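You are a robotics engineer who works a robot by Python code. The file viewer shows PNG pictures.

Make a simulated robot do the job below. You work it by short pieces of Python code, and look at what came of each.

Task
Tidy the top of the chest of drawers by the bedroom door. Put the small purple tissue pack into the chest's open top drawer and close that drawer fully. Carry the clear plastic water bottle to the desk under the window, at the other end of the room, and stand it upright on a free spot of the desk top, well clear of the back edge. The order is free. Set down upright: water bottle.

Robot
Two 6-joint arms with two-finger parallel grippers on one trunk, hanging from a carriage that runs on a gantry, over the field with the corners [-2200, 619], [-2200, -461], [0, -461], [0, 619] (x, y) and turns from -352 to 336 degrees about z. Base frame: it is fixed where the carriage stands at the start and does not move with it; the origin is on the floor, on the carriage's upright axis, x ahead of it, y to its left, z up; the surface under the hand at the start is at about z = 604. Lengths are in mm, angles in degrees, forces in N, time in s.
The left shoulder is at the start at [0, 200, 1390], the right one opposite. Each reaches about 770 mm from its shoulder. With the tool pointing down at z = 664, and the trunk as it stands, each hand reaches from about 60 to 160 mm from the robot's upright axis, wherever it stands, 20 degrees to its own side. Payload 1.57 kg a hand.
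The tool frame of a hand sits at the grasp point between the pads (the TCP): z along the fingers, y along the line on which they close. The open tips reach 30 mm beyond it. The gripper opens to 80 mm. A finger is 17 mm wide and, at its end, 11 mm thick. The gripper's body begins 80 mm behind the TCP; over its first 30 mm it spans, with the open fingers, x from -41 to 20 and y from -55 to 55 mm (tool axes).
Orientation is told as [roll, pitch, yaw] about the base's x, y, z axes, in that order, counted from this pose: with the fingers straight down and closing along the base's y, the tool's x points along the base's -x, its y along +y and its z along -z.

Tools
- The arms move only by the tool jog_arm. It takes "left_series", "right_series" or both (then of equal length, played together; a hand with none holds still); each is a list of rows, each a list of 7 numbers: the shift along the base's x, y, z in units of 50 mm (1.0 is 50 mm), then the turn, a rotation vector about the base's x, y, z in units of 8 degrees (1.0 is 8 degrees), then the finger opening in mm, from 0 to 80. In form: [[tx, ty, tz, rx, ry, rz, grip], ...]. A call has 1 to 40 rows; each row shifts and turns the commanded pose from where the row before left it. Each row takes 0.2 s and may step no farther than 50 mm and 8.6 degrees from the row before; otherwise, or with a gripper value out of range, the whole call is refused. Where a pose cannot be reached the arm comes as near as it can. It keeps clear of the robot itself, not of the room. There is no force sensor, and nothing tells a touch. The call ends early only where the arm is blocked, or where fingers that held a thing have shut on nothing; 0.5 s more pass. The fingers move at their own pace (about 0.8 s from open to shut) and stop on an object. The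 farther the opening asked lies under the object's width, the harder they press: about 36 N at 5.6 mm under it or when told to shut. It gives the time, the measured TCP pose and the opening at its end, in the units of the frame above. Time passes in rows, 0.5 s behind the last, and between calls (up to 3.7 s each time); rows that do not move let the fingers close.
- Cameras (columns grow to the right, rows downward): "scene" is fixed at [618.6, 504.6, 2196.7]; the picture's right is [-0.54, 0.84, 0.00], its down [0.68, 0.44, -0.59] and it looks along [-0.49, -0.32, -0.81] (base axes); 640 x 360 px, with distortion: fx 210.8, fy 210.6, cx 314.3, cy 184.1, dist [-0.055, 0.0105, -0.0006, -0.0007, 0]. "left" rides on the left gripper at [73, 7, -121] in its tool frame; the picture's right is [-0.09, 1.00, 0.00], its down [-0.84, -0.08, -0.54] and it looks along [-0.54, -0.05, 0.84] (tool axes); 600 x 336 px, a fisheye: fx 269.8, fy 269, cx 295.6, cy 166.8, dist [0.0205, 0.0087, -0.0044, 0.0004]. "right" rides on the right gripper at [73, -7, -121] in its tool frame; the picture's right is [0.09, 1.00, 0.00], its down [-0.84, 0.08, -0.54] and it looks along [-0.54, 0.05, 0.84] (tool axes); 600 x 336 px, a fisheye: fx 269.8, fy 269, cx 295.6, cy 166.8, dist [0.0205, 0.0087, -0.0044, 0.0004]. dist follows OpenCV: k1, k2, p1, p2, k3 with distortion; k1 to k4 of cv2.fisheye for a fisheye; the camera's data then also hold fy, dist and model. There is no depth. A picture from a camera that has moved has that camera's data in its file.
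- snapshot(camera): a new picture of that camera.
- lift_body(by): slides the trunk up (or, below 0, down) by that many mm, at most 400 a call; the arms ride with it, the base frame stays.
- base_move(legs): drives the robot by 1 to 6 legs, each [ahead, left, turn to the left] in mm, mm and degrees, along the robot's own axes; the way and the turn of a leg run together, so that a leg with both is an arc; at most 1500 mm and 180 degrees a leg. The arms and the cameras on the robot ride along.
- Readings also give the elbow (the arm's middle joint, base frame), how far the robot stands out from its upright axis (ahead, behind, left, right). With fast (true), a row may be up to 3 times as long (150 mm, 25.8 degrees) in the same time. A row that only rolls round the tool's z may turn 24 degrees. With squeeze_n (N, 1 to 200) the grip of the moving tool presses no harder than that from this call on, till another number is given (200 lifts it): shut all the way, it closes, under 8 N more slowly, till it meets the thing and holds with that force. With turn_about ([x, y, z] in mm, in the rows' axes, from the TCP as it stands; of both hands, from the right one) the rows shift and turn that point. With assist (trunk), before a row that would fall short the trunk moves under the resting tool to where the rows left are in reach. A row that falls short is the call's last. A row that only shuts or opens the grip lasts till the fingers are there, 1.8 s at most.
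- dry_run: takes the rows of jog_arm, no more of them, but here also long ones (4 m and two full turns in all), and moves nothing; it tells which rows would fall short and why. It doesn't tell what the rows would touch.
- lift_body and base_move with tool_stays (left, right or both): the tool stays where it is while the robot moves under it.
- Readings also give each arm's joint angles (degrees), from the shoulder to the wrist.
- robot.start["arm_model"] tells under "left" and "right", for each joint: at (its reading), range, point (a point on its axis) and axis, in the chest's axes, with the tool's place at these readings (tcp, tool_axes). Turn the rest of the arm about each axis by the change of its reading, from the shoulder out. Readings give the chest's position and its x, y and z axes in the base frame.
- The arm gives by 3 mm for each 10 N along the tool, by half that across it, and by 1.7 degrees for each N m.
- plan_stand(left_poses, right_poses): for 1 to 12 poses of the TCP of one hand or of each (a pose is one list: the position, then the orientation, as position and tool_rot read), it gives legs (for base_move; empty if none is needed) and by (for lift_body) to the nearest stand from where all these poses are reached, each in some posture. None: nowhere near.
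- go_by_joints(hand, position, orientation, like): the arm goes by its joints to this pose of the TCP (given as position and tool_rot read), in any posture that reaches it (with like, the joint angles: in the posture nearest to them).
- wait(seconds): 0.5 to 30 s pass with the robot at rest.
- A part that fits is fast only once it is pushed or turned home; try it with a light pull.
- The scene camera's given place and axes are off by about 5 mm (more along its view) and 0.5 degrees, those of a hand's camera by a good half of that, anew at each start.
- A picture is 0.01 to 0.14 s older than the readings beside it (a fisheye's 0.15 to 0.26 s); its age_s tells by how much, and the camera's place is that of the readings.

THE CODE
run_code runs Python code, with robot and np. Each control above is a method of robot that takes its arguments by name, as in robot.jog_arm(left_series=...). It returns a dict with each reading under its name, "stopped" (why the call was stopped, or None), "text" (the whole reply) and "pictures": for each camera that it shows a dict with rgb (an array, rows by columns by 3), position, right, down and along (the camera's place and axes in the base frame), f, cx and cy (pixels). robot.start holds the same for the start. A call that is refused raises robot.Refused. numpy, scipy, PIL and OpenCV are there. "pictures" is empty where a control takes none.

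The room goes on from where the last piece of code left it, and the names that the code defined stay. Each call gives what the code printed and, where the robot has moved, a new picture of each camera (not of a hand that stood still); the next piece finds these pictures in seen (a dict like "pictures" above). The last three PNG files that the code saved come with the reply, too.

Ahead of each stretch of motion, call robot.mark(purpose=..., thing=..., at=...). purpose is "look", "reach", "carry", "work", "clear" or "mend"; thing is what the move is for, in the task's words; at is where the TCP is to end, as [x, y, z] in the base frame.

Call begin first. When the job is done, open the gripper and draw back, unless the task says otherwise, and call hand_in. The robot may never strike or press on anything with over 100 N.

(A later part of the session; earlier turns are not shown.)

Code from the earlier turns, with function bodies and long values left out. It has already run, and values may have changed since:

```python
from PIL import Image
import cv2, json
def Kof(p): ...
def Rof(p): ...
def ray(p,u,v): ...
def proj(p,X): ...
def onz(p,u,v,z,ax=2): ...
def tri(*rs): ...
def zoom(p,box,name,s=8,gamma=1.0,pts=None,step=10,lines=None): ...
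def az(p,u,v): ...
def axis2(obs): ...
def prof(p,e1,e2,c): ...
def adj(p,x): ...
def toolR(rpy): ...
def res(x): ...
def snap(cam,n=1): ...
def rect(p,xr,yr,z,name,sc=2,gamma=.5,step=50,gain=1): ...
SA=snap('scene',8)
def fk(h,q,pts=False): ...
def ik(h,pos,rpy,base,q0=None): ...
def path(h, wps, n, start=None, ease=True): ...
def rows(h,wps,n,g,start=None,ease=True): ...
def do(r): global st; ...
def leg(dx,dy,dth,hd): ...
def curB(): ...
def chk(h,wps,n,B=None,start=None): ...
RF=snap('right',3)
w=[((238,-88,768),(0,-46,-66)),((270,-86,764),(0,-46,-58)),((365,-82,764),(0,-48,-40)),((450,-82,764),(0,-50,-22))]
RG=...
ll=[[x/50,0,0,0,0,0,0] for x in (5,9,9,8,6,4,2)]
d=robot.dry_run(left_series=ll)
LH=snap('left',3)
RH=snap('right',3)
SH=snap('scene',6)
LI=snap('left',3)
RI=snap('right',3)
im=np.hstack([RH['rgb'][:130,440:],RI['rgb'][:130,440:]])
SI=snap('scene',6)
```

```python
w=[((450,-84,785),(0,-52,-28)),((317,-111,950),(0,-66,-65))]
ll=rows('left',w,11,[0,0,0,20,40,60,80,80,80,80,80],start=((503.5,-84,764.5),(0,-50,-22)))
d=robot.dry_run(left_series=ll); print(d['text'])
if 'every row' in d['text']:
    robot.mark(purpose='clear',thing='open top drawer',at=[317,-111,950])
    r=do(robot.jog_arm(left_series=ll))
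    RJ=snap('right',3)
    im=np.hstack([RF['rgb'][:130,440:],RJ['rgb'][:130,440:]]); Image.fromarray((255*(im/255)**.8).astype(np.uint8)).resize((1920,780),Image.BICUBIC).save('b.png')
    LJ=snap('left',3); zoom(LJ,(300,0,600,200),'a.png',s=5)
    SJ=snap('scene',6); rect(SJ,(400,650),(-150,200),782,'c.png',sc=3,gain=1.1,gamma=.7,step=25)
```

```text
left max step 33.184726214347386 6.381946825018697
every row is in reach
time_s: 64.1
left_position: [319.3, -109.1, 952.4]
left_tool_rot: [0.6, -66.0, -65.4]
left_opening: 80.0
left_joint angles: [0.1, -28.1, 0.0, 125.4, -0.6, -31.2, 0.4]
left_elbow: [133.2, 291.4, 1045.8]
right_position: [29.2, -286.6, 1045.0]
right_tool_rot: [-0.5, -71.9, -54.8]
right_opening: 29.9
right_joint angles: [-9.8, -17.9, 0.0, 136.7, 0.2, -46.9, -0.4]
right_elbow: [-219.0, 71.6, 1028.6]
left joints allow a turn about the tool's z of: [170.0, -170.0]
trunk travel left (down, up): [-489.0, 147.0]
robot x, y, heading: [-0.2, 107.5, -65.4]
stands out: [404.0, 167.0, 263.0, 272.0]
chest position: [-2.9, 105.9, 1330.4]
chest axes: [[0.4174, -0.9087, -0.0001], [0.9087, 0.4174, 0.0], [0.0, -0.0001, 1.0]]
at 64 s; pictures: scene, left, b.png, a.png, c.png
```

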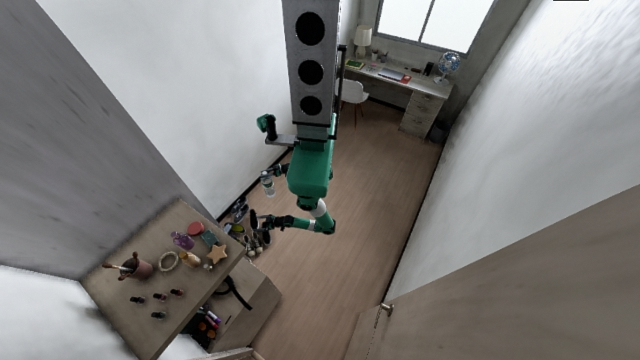

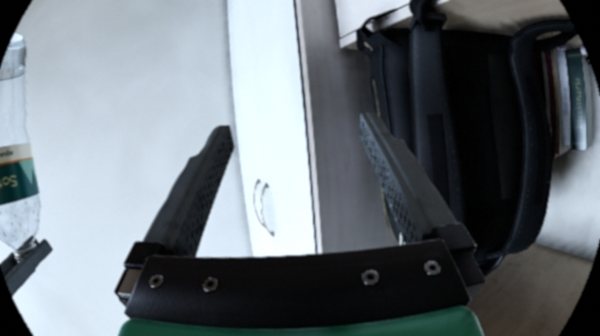

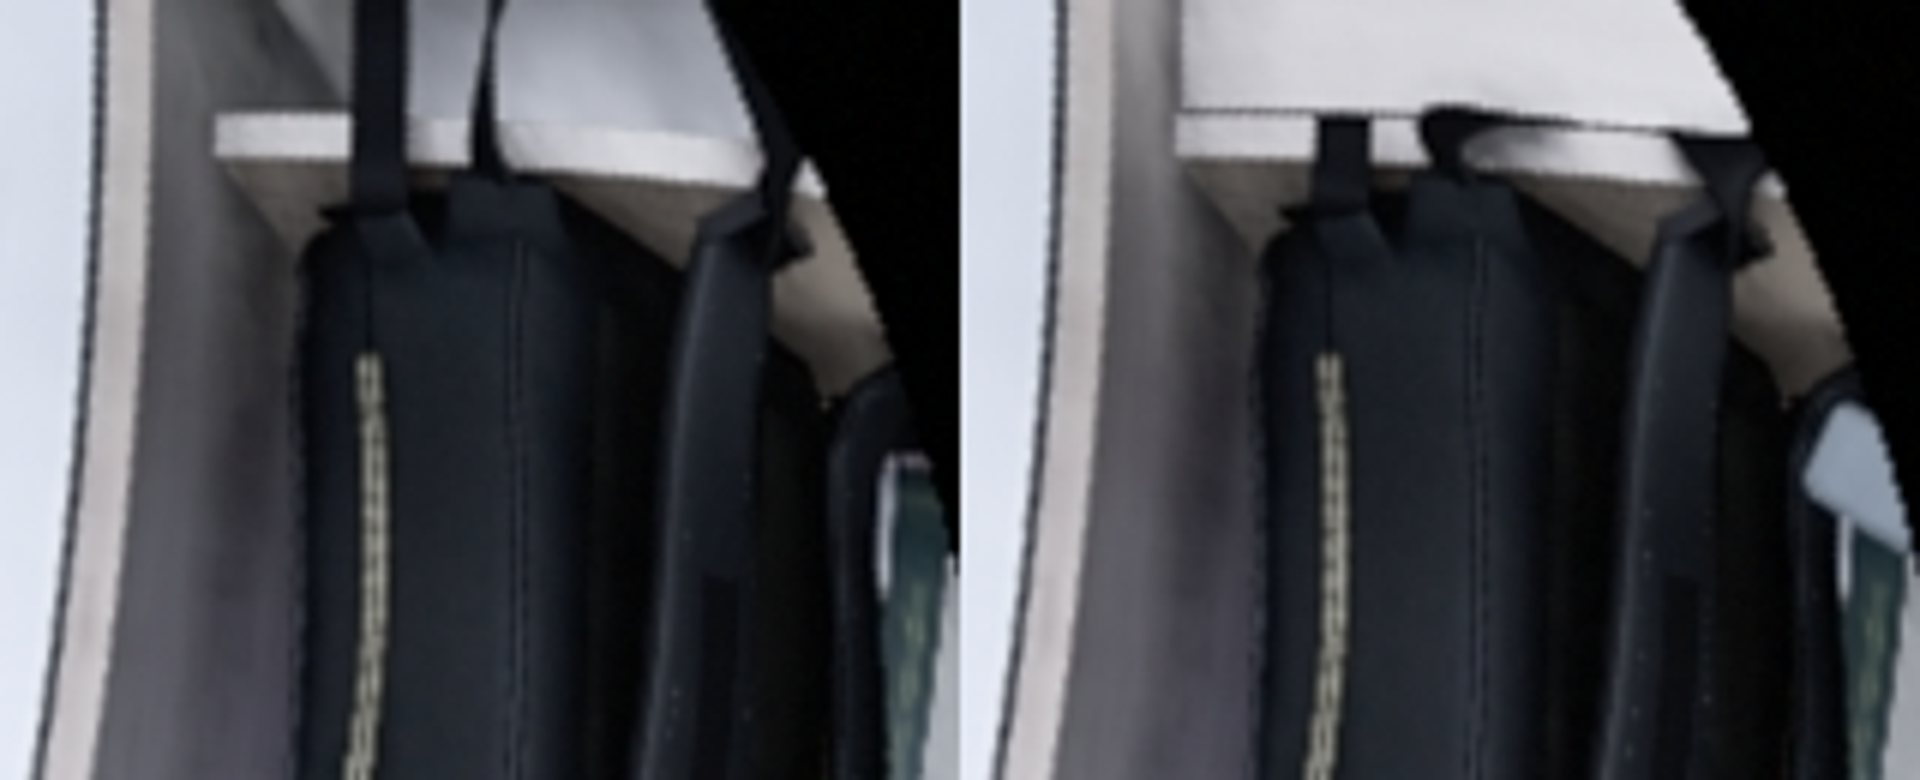

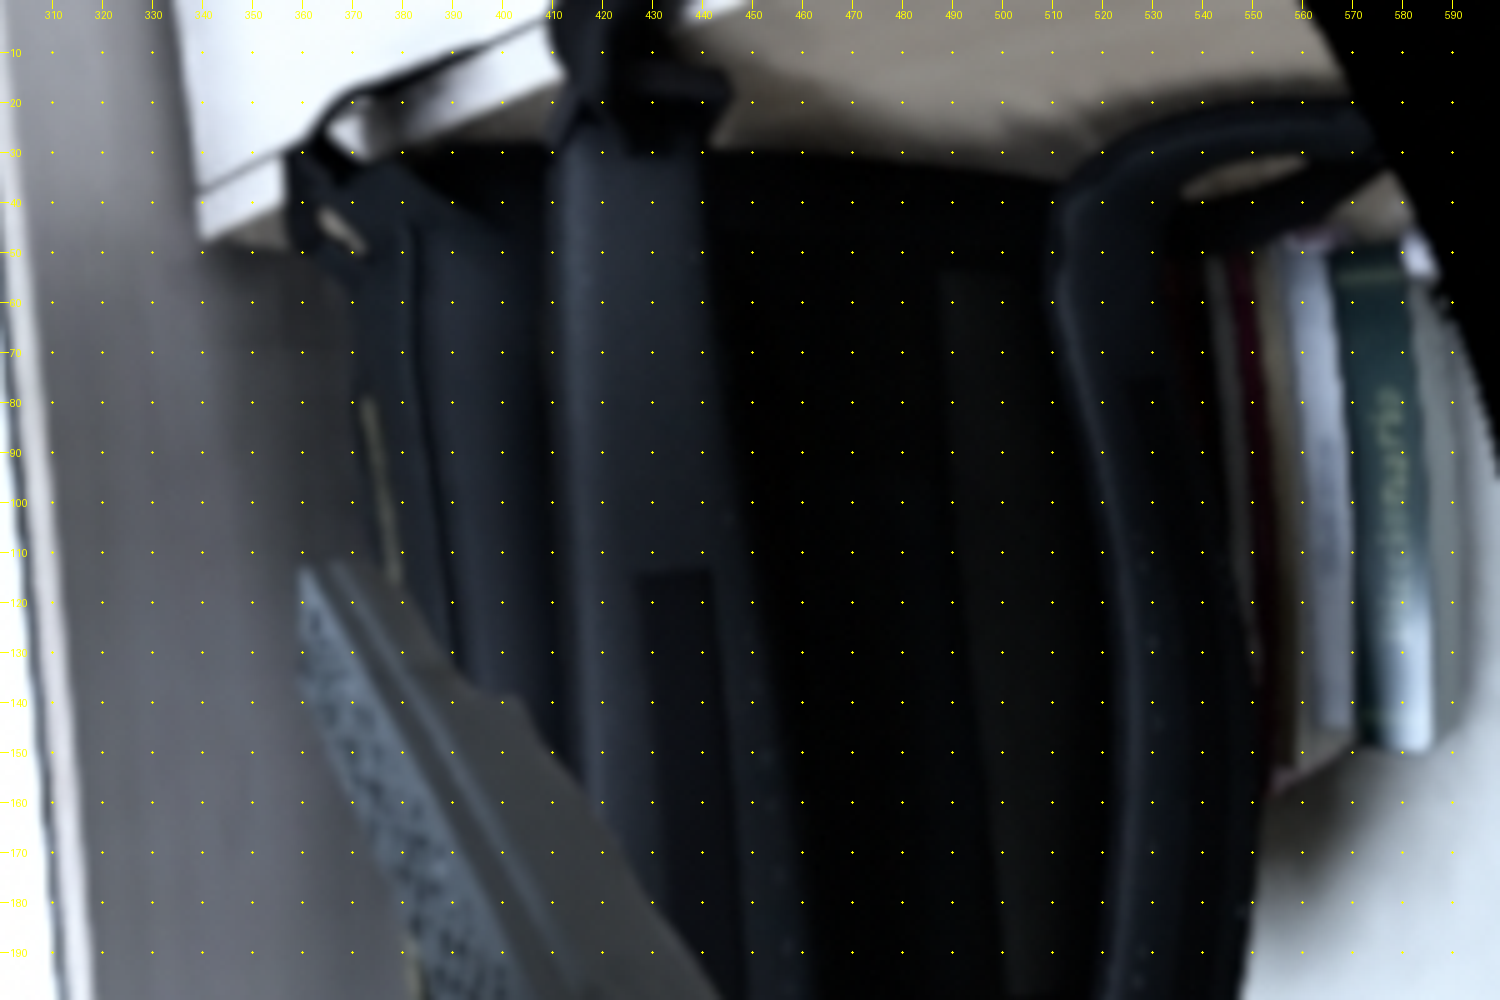

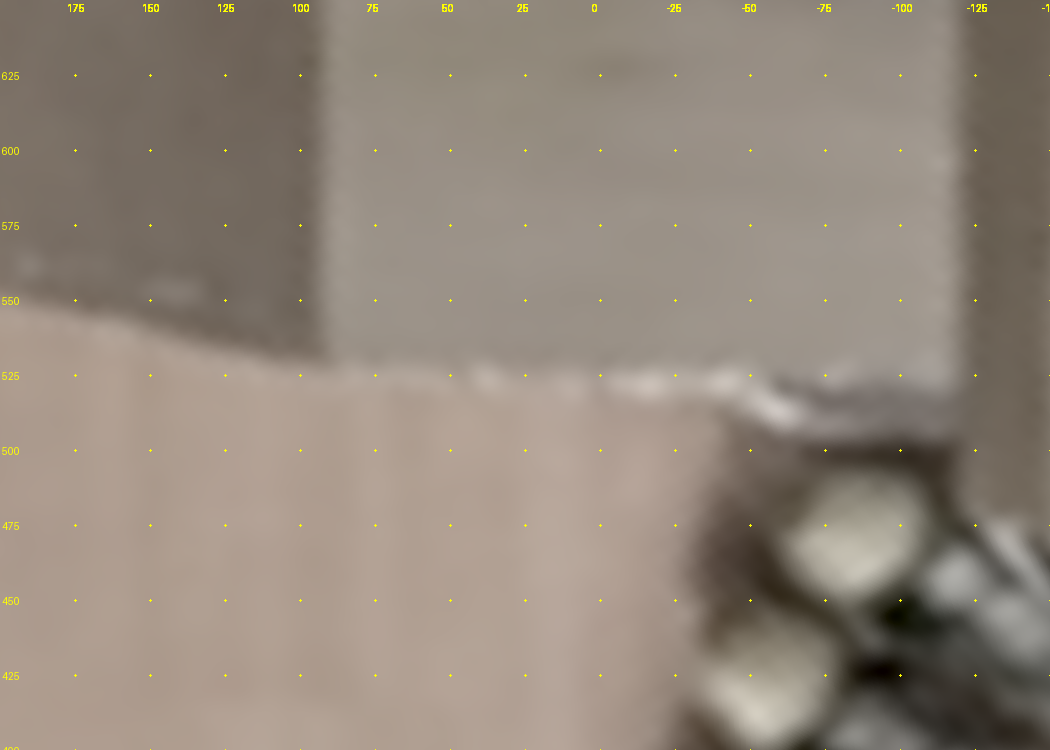

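```python
robot.mark(purpose='carry',thing='clear plastic water bottle',at=[-2470,330,1000])
r=do(robot.base_move(legs=[leg(-450,80,-114.7,-65.3),[1420,0,0]]))
LK=snap('left',3); RK=snap('right',3); SK=snap('scene',6)
zoom(LK,(0,0,600,336),'a.png',s=3,gamma=.7,step=20)
zoom(RK,(0,0,600,336),'b.png',s=3,gamma=.7,step=20)
zoom(SK,(360,20,480,130),'c.png',s=10,gamma=.7)
```

```text
time_s: 89.8
left_position: [-2182.5, 7.6, 951.2]
left_tool_rot: [0.7, -66.1, 179.4]
left_opening: 80.0
left_joint angles: [0.1, -28.1, 0.0, 125.3, -0.6, -31.1, 0.4]
left_elbow: [-1738.0, 5.6, 1047.8]
right_position: [-2219.4, 345.0, 1044.0]
right_tool_rot: [-0.6, -72.0, -169.8]
right_opening: 29.9
right_joint angles: [-9.6, -17.8, 0.0, 136.7, 0.5, -46.9, -0.6]
right_elbow: [-1789.8, 417.4, 1030.0]
trunk travel left (down, up): [-489.0, 147.0]
robot x, y, heading: [-1850.9, 205.2, 179.3]
stands out: [404.0, 167.0, 263.0, 272.0]
chest position: [-1851.1, 206.9, 1329.5]
chest axes: [[-1.0, 0.0079, -0.0003], [-0.0079, -1.0, 0.0], [-0.0003, 0.0, 1.0]]
cut short: leg 1
at 90 s; pictures: scene, right, left, a.png, b.png, c.png
```

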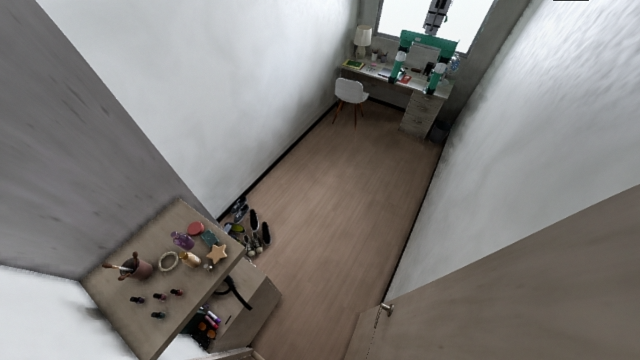

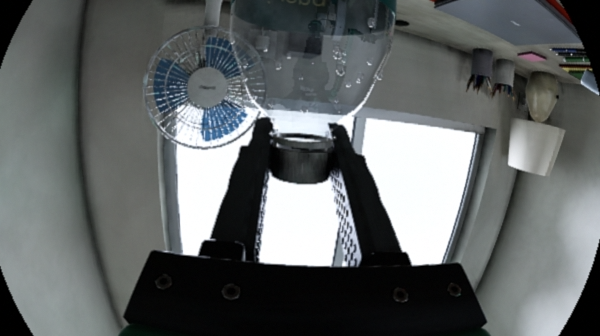

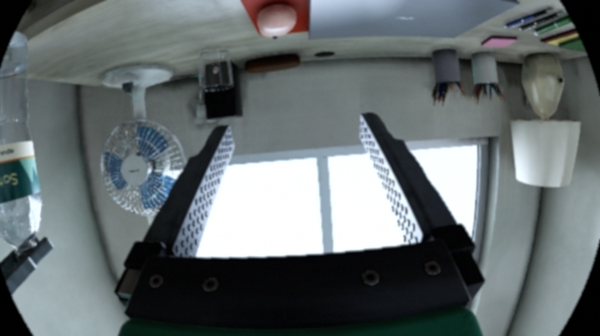

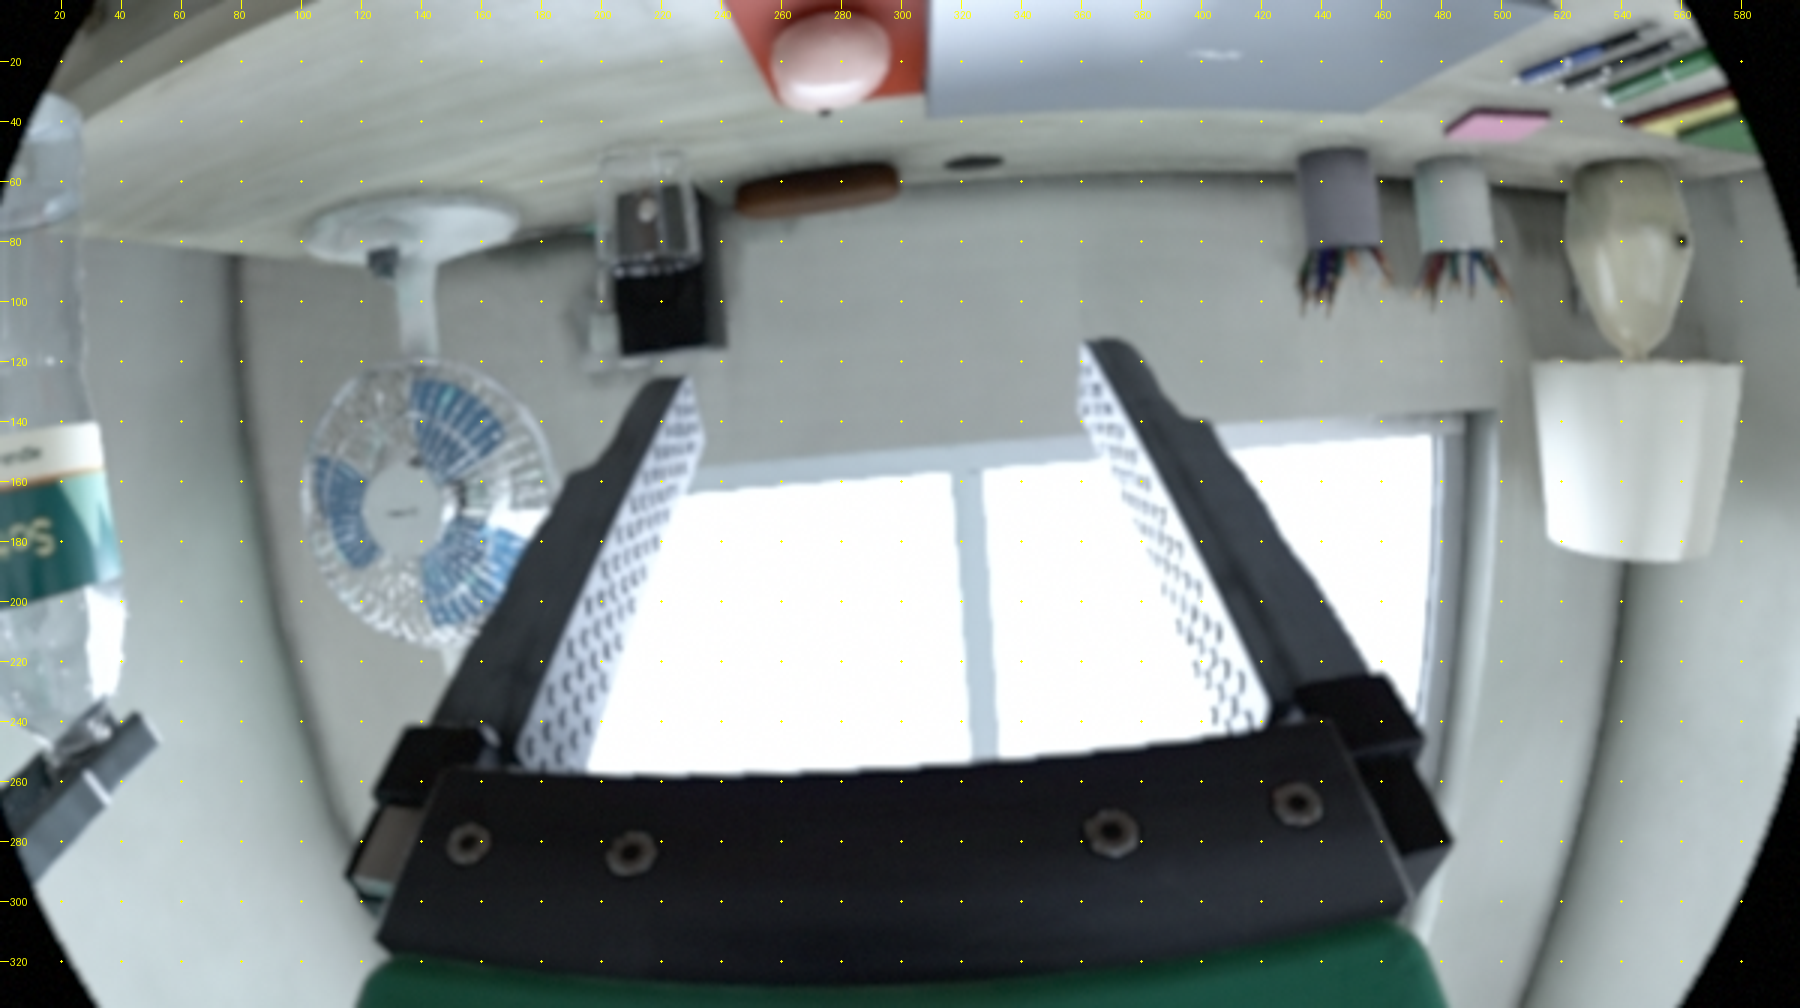

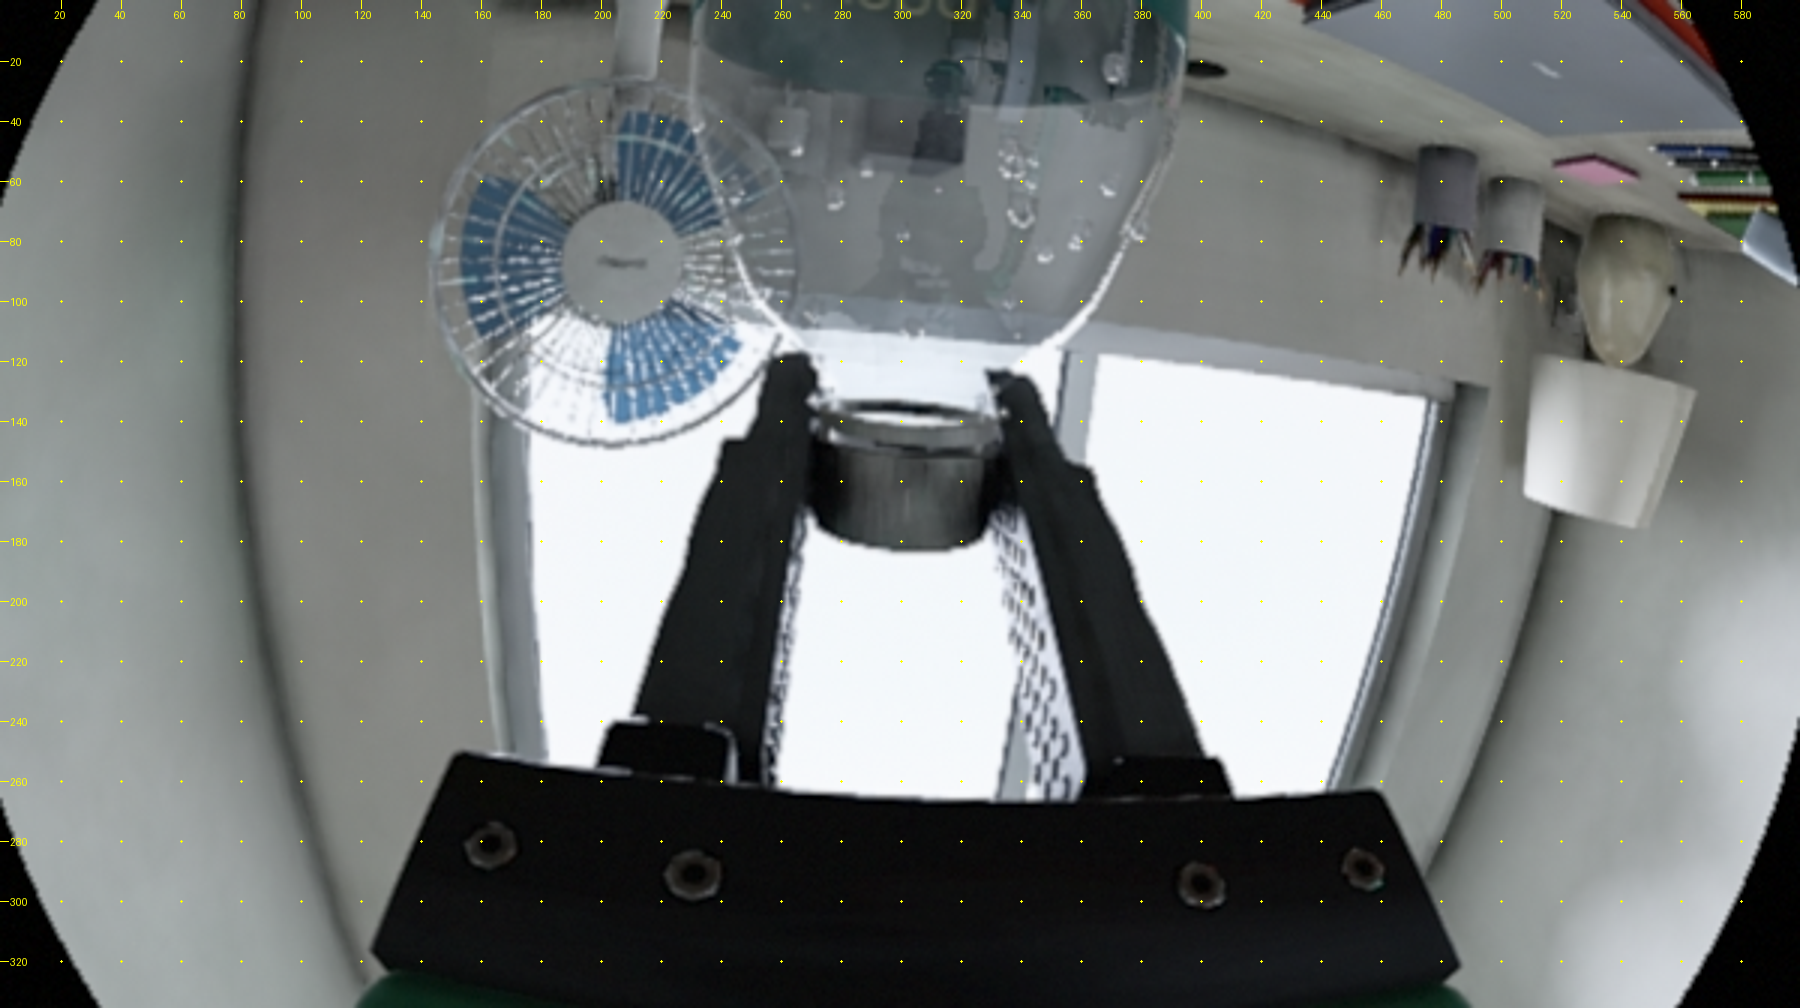

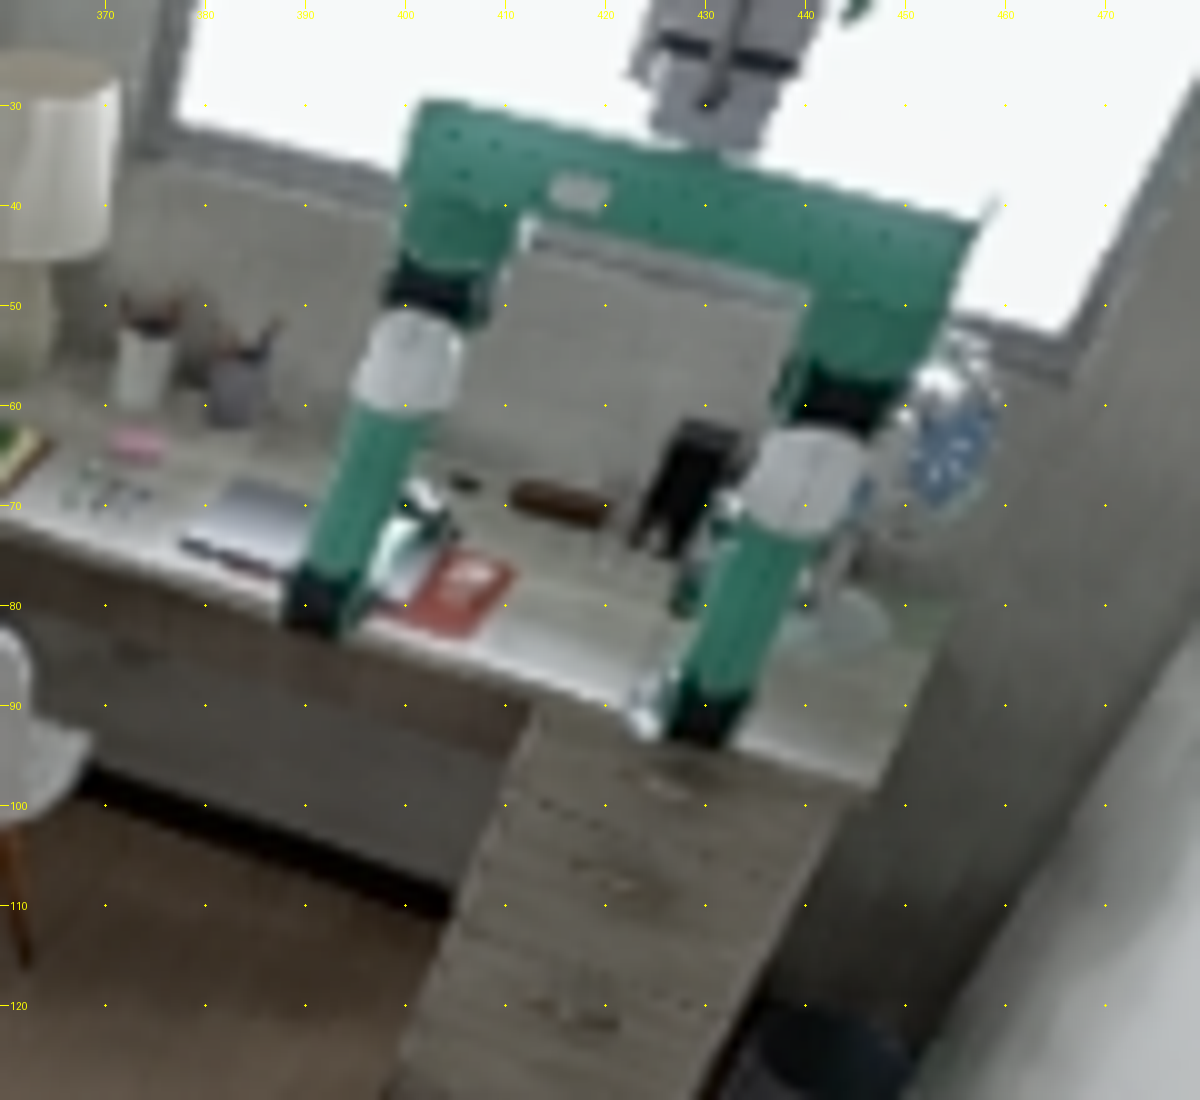

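```python
print('grommet',tri(ray(LK,323.7,53.3),ray(RK,400.7,22.3)),tri(ray(LK,323.7,53.3),ray(RK,400.7,22.3),ray(SK,405.7,67.7)))
print('pink',tri(ray(LK,498.5,41.2),ray(RK,531,56.2)))
print('logo',tri(ray(LK,404,17.5),ray(RK,514.5,22.3)))
print('laptop corner',tri(ray(LK,454,37.5),ray(RK,514.3,44.5)))
print('fan hub',tri(ray(LK,133,170),ray(RK,206.5,87)))
print('lamp sw',tri(ray(LK,560,79.7),ray(RK,557,96)))
print('pad corner',tri(ray(LK,258,34),ray(SK,411,76.3)))
for z in (730,740,750):
    print(z,'front',onz(LK,26,41,z),onz(LK,100,0,z),'side',onz(LK,30,79,z),onz(LK,95,85,z),'back',onz(LK,360,58,z),'S',onz(SA,446.5,97,z),onz(SA,410,86,z))
rect(LK,(-2850,-2250),(-300,700),745,'a.png',sc=1.5,gamma=.8)
rect(SA,(-2850,-2250),(-300,700),745,'b.png',sc=1.5,gamma=.8)
rect(RK,(-2850,-2250),(-700,300),745,'c.png',sc=1.5,gamma=.8)
```

```text
grommet (array([-2805.8,   -68.3,   734.3]), [3.1, 3.1]) (array([-2795.8,   -61.9,   736.3]), [5.4, 4.8, 6.4])
pink (array([-2638.7,  -530.8,   735.9]), [1.7, 1.7])
logo (array([-2475.2,  -183.7,   758.4]), [1.0, 1.0])
laptop corner (array([-2593.5,  -354.3,   752.3]), [1.0, 1.0])
fan hub (array([-2629.3,   447.4,   999.4]), [2.3, 2.3])
lamp sw (array([-2655.9,  -811.3,   822.7]), [1.3, 1.3])
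pad corner (array([-2603.2,    84.9,   726.1]), [0.5, 0.5])
730 front [-2320.85   439.71   730.  ] [-2316.22   254.6    730.  ] side [-2471.42   647.97   730.  ] [-2707.91   628.06   730.  ] back [-2893.27  -190.54   730.  ] S [-2339.83   629.65   730.  ] [-2323.4    152.99   730.  ]
740 front [-2307.14   418.17   740.  ] [-2302.74   242.15   740.  ] side [-2450.31   616.19   740.  ] [-2675.17   597.25   740.  ] back [-2851.42  -181.1    740.  ] S [-2319.65   628.8    740.  ] [-2303.34   155.39   740.  ]
750 front [-2293.43   396.62   750.  ] [-2289.26   229.71   750.  ] side [-2429.2   584.4   750. ] [-2642.43   566.45   750.  ] back [-2809.56  -171.66   750.  ] S [-2299.47   627.96   750.  ] [-2283.27   157.79   750.  ]
at 90 s; pictures: a.png, b.png, c.png
```

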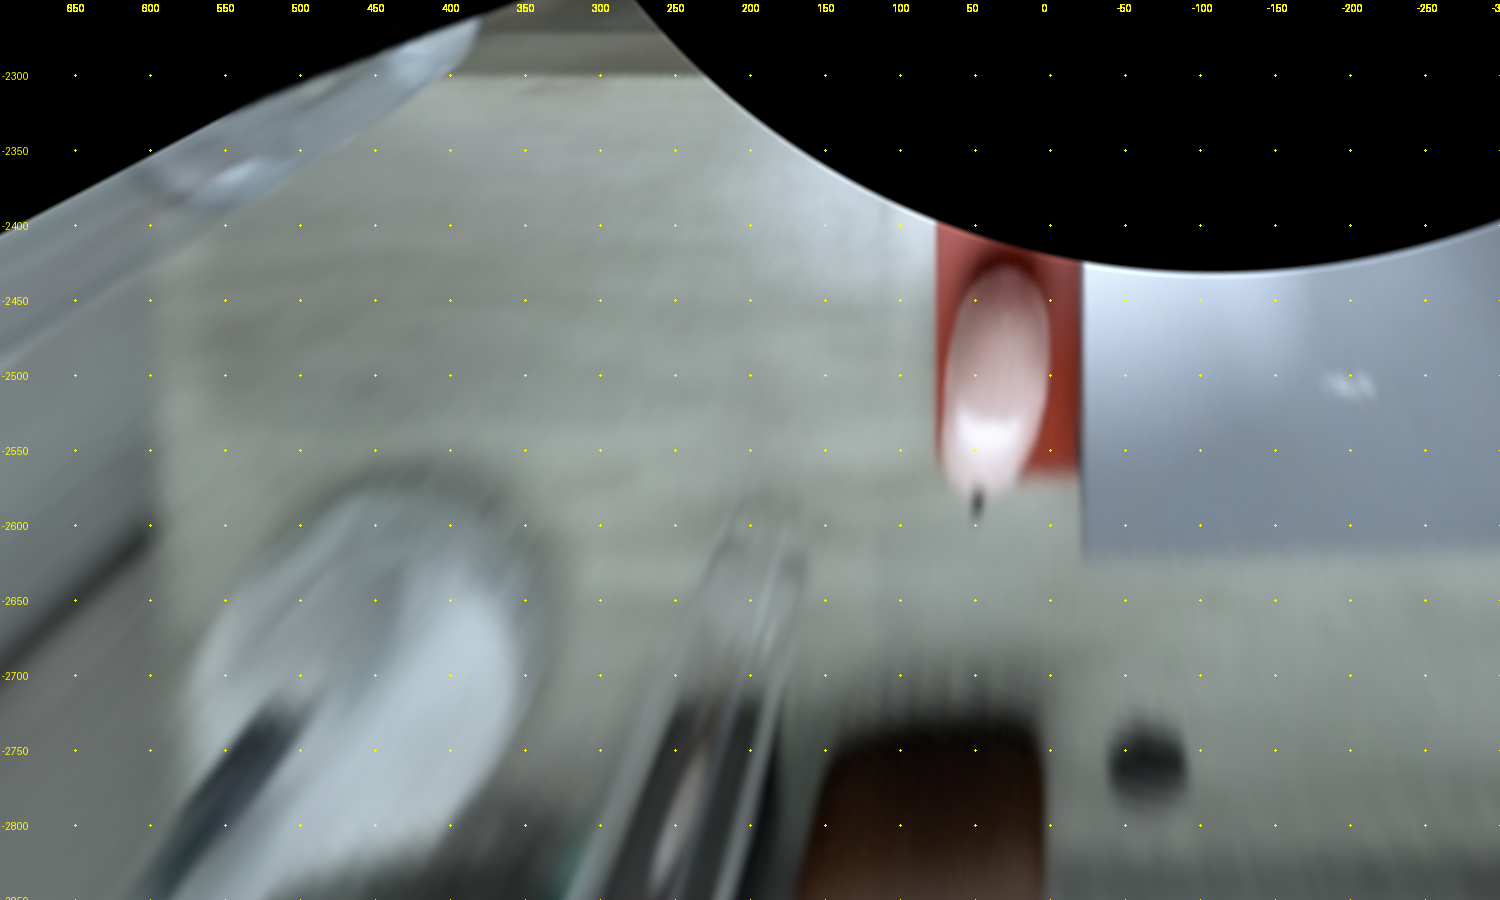

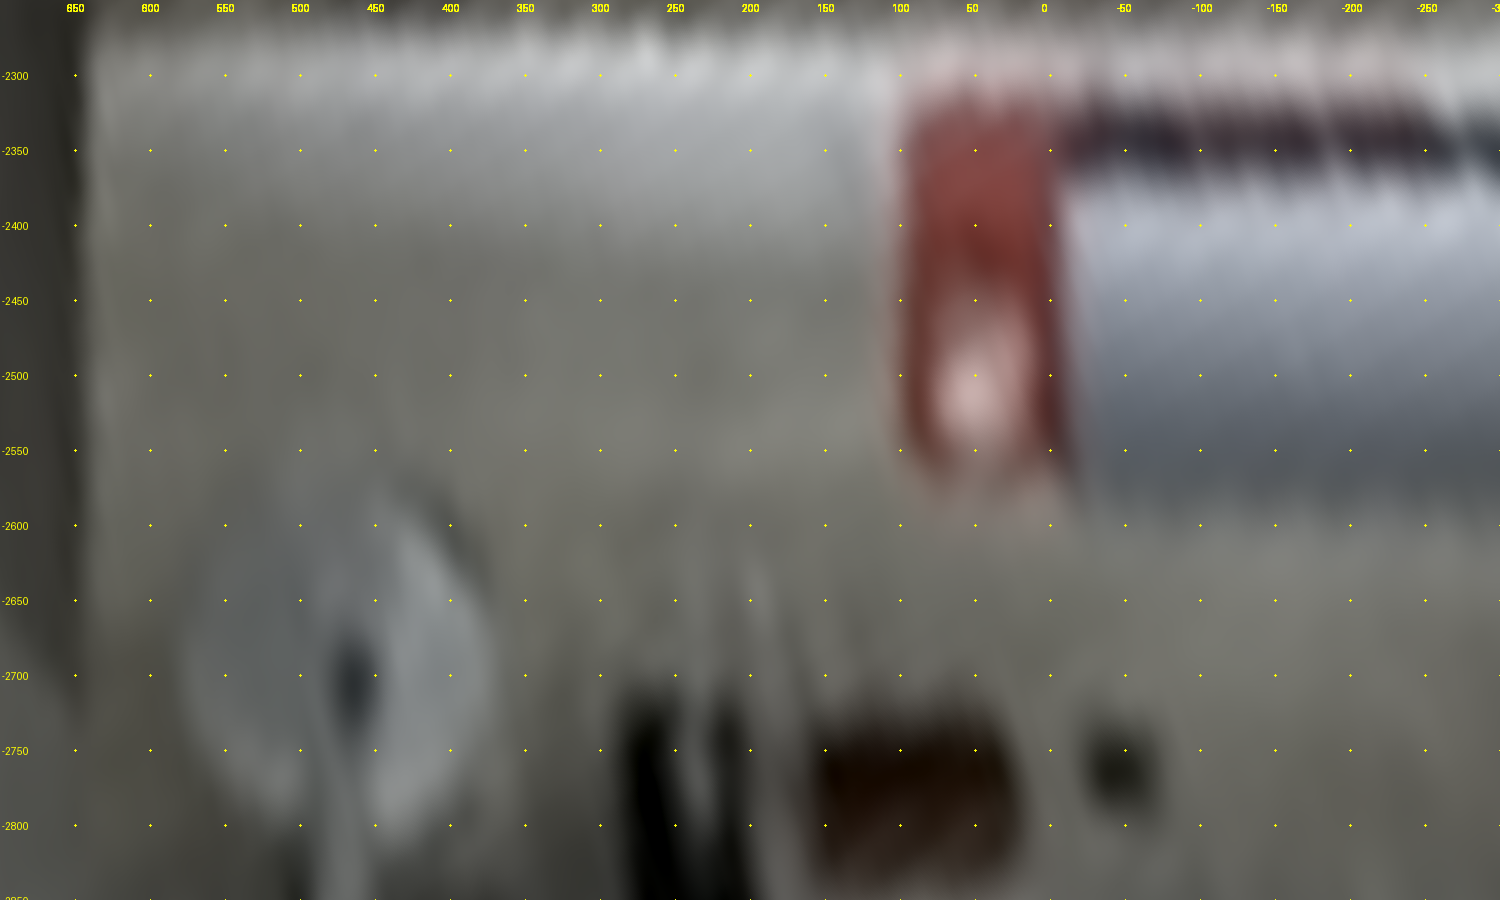

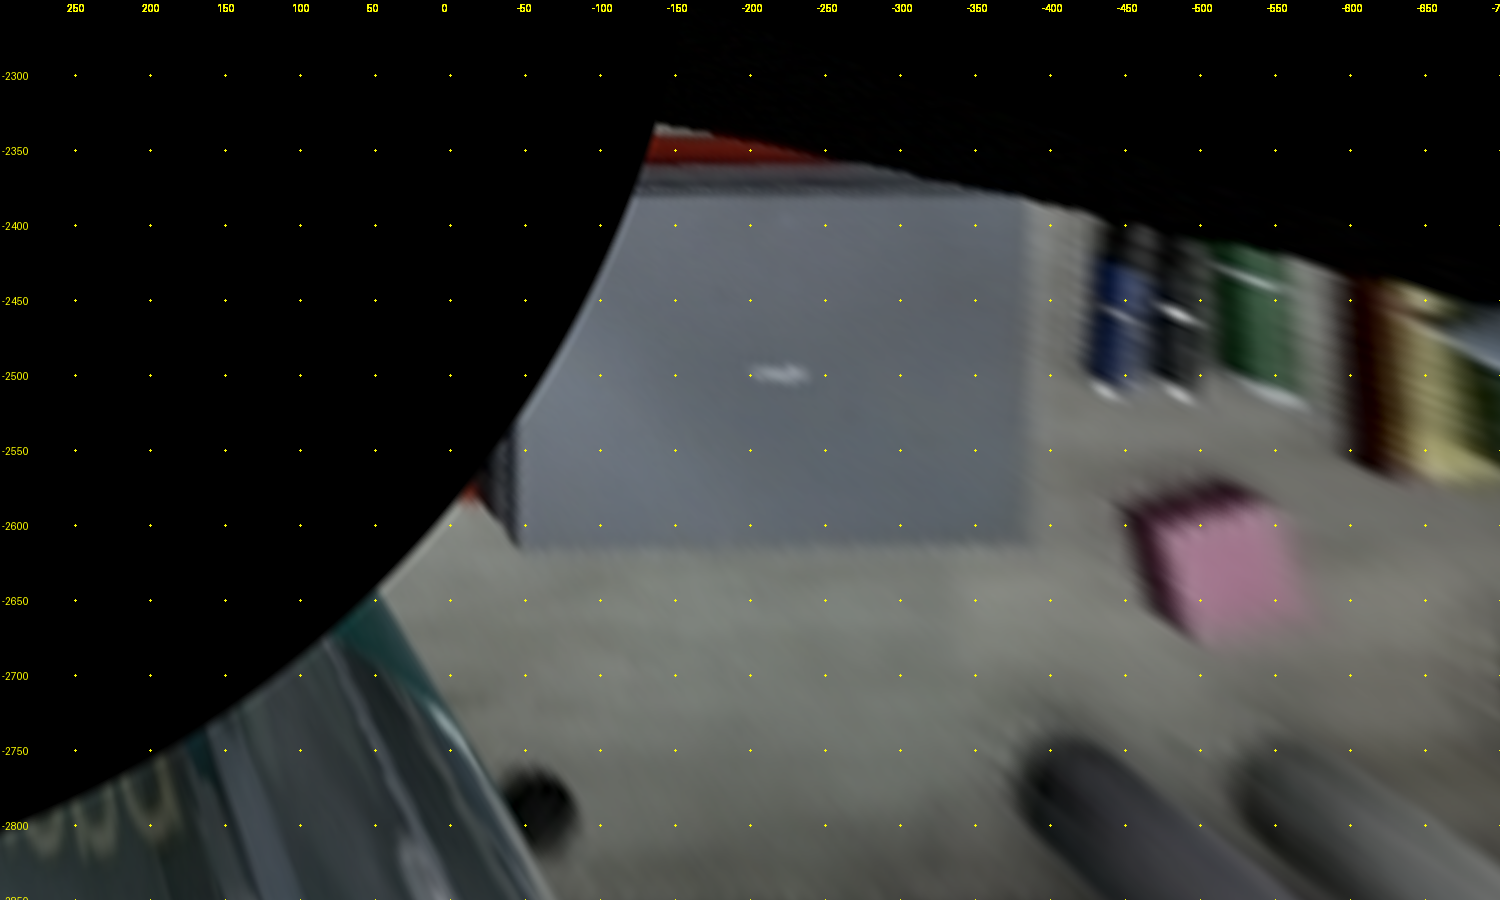

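```python
e=(-0.3,-72,-170)
rr=rows('right',[((-2390,312,1042),e),((-2450,301,1017),e)],14,0)
d=robot.dry_run(right_series=rr); print(d['text'])
if 'every row' in d['text']:
    robot.mark(purpose='carry',thing='clear plastic water bottle',at=[-2450,301,1004])
    r=do(robot.jog_arm(right_series=rr,squeeze_n=200))
    LM=snap('left',4); RM=snap('right',3)
    c=np.array(r['right_position']); th=np.linspace(0,2*np.pi,24)
    circ=lambda c,rad,z:np.c_[c[0]+rad*np.cos(th),c[1]+rad*np.sin(th),np.full(24,z)]
    zoom(LM,(70,10,220,130),'a.png',s=8,gamma=.9,pts=circ(c,36,c[2]-272.5))
    zoom(RM,(0,0,600,336),'b.png',s=3,gamma=.7,step=20)
```

```text
right max step 22.060875526693057 0.02209403942760429
every row is in reach
time_s: 93.0
left_position: [-2183.0, 7.6, 951.3]
left_tool_rot: [0.7, -66.2, 179.4]
left_opening: 80.0
left_joint angles: [0.1, -28.1, 0.0, 125.3, -0.7, -31.0, 0.5]
left_elbow: [-1738.0, 5.6, 1047.8]
right_position: [-2452.3, 301.0, 1018.3]
right_tool_rot: [-0.7, -72.1, -169.8]
right_opening: 29.9
right_joint angles: [-10.5, 25.4, 0.0, 77.0, -1.0, -30.4, 0.8]
right_elbow: [-2004.7, 378.4, 1068.5]
right joints allow a turn about the tool's z of: [170.0, -170.0]
trunk travel left (down, up): [-489.0, 147.0]
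robot x, y, heading: [-1851.1, 205.2, 179.3]
stands out: [636.0, 167.0, 263.0, 273.0]
chest position: [-1851.5, 206.9, 1329.5]
chest axes: [[-1.0, 0.0079, 0.0], [-0.0079, -1.0, 0.0], [0.0, 0.0, 1.0]]
at 93 s; pictures: scene, right, a.png, b.png
```

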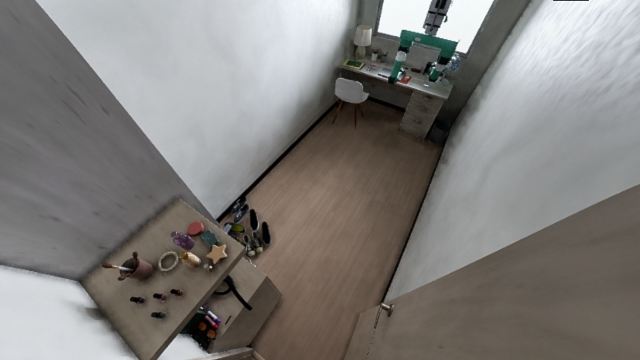

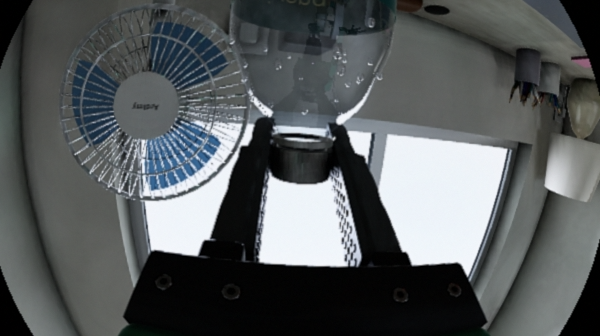

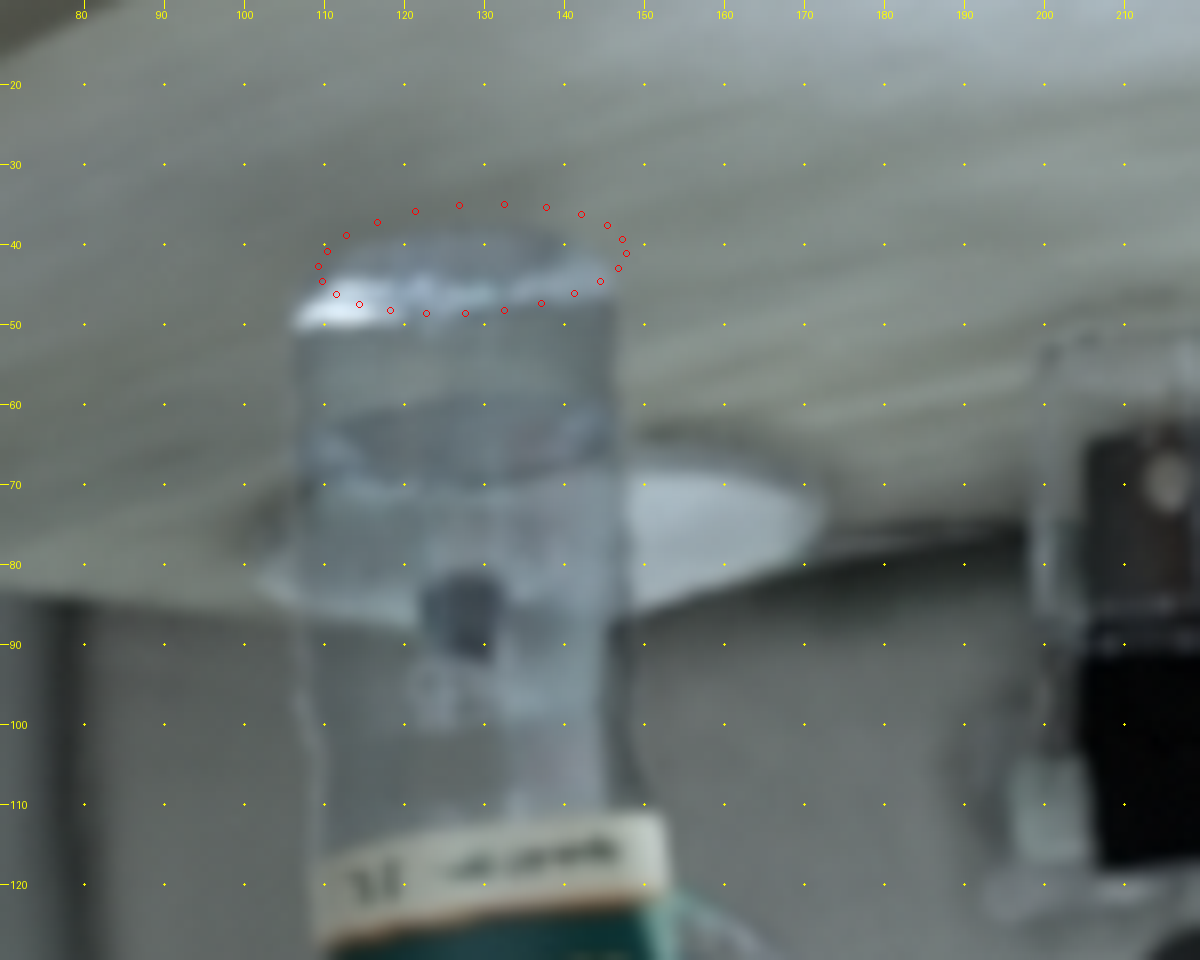

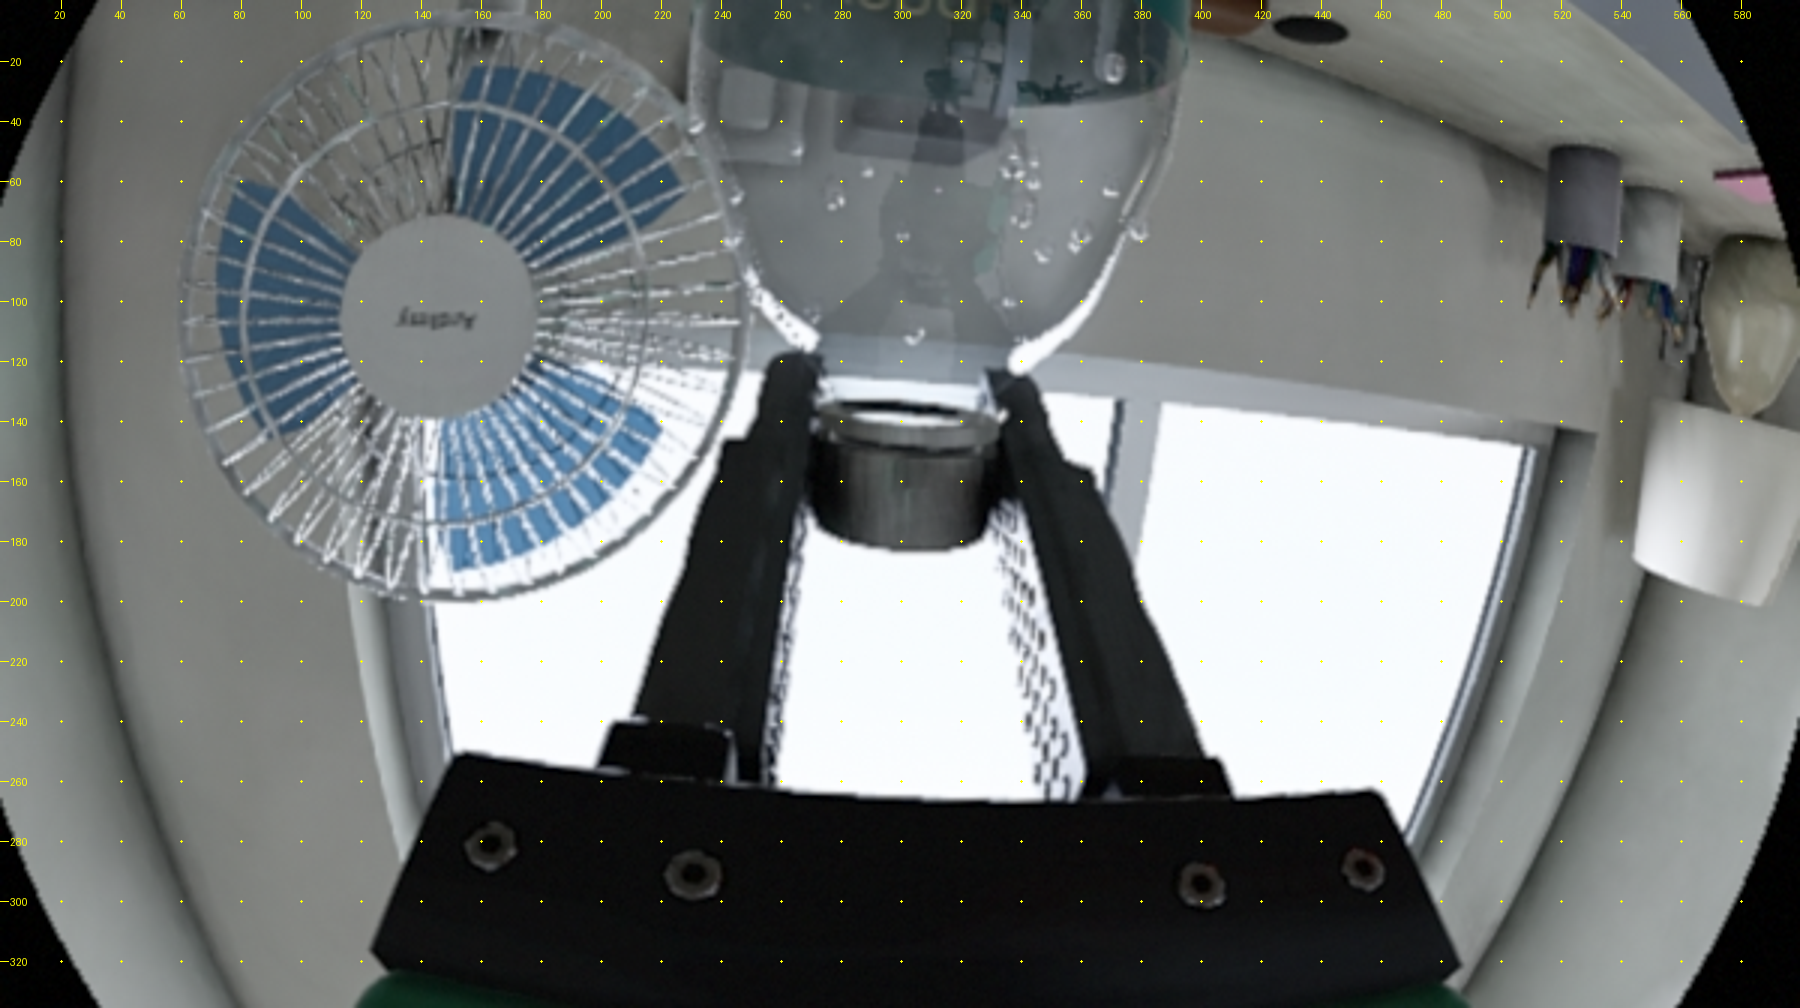

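```python
print('grommet',tri(ray(LK,323.7,53.3),ray(RK,400.7,22.3),ray(RM,436.3,9.3)),tri(ray(RK,400.7,22.3),ray(RM,436.3,9.3)))
print('laptop',tri(ray(LK,454,37.5),ray(RK,514.3,44.5),ray(RM,571,44)))
robot.mark(purpose='carry',thing='clear plastic water bottle',at=[-2451,301,1002])
r=do(robot.jog_arm(right_series=[[0,0,-z/50,0,0,0,0] for z in (3,4.5,4,3,1.5)]))
LN=snap('left',4); RN=snap('right',3)
im=np.hstack([LM['rgb'][15:215,90:180],LN['rgb'][15:215,90:180]]); Image.fromarray(im.astype(np.uint8)).resize((1080,1200),Image.BICUBIC).save('a.png')
def shift(A,B,box):
    x0,y0,x1,y1=box; a=A['rgb'].mean(2).astype(np.float32); b=B['rgb'].mean(2).astype(np.float32)
    f=lambda i:cv2.resize(i,None,fx=8,fy=8,interpolation=cv2.INTER_CUBIC)
    m=cv2.matchTemplate(f(b[y0-14:y1+14,x0-14:x1+14]),f(a[y0:y1,x0:x1]),cv2.TM_CCOEFF_NORMED); _,v,_,l=cv2.minMaxLoc(m); return np.array(l)/8-14,v
print(shift(LM,LN,(114,116,150,150)),'per -16mm',proj(LM,(-2420,278,880-16))-proj(LM,(-2420,278,880)))
print('cap in hand',shift(RM,RN,(280,128,325,155)),'fan',shift(RM,RN,(125,95,165,115)))
```

```text
grommet (array([-2812.7,   -70. ,   733.8]), [4.7, 2.7, 3.4]) (array([-2836.7,   -87.5,   725.7]), [0.1, 0.1])
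laptop (array([-2617.8,  -373.6,   743.2]), [3.2, 9.0, 6.2])
time_s: 94.2
left_position: [-2184.0, 8.7, 951.9]
left_tool_rot: [0.7, -66.2, 179.4]
left_opening: 80.0
left_joint angles: [0.1, -28.1, 0.0, 125.2, -0.6, -31.0, 0.4]
left_elbow: [-1738.0, 5.6, 1047.8]
right_position: [-2451.8, 301.0, 1007.6]
right_tool_rot: [-0.6, -72.0, -169.7]
right_opening: 29.9
right_joint angles: [-10.6, 25.2, 0.0, 74.3, -1.4, -27.6, 1.2]
right_elbow: [-2007.6, 377.6, 1069.0]
right joints allow a turn about the tool's z of: [170.0, -170.0]
trunk travel left (down, up): [-489.0, 147.0]
robot x, y, heading: [-1851.1, 205.3, 179.3]
stands out: [636.0, 166.0, 263.0, 273.0]
chest position: [-1851.6, 206.2, 1329.1]
chest axes: [[-1.0, 0.008, 0.0003], [-0.008, -1.0, -0.0002], [0.0003, -0.0002, 1.0]]
(array([-0.38, -7.12]), 0.987718939781189) per -16mm [[-0.75 -9.68]]
cap in hand (array([-0.12,  0.25]), 0.9000160694122314) fan (array([-0.5 , 10.12]), 0.9773057699203491)
at 94 s; pictures: scene, right, a.png
```

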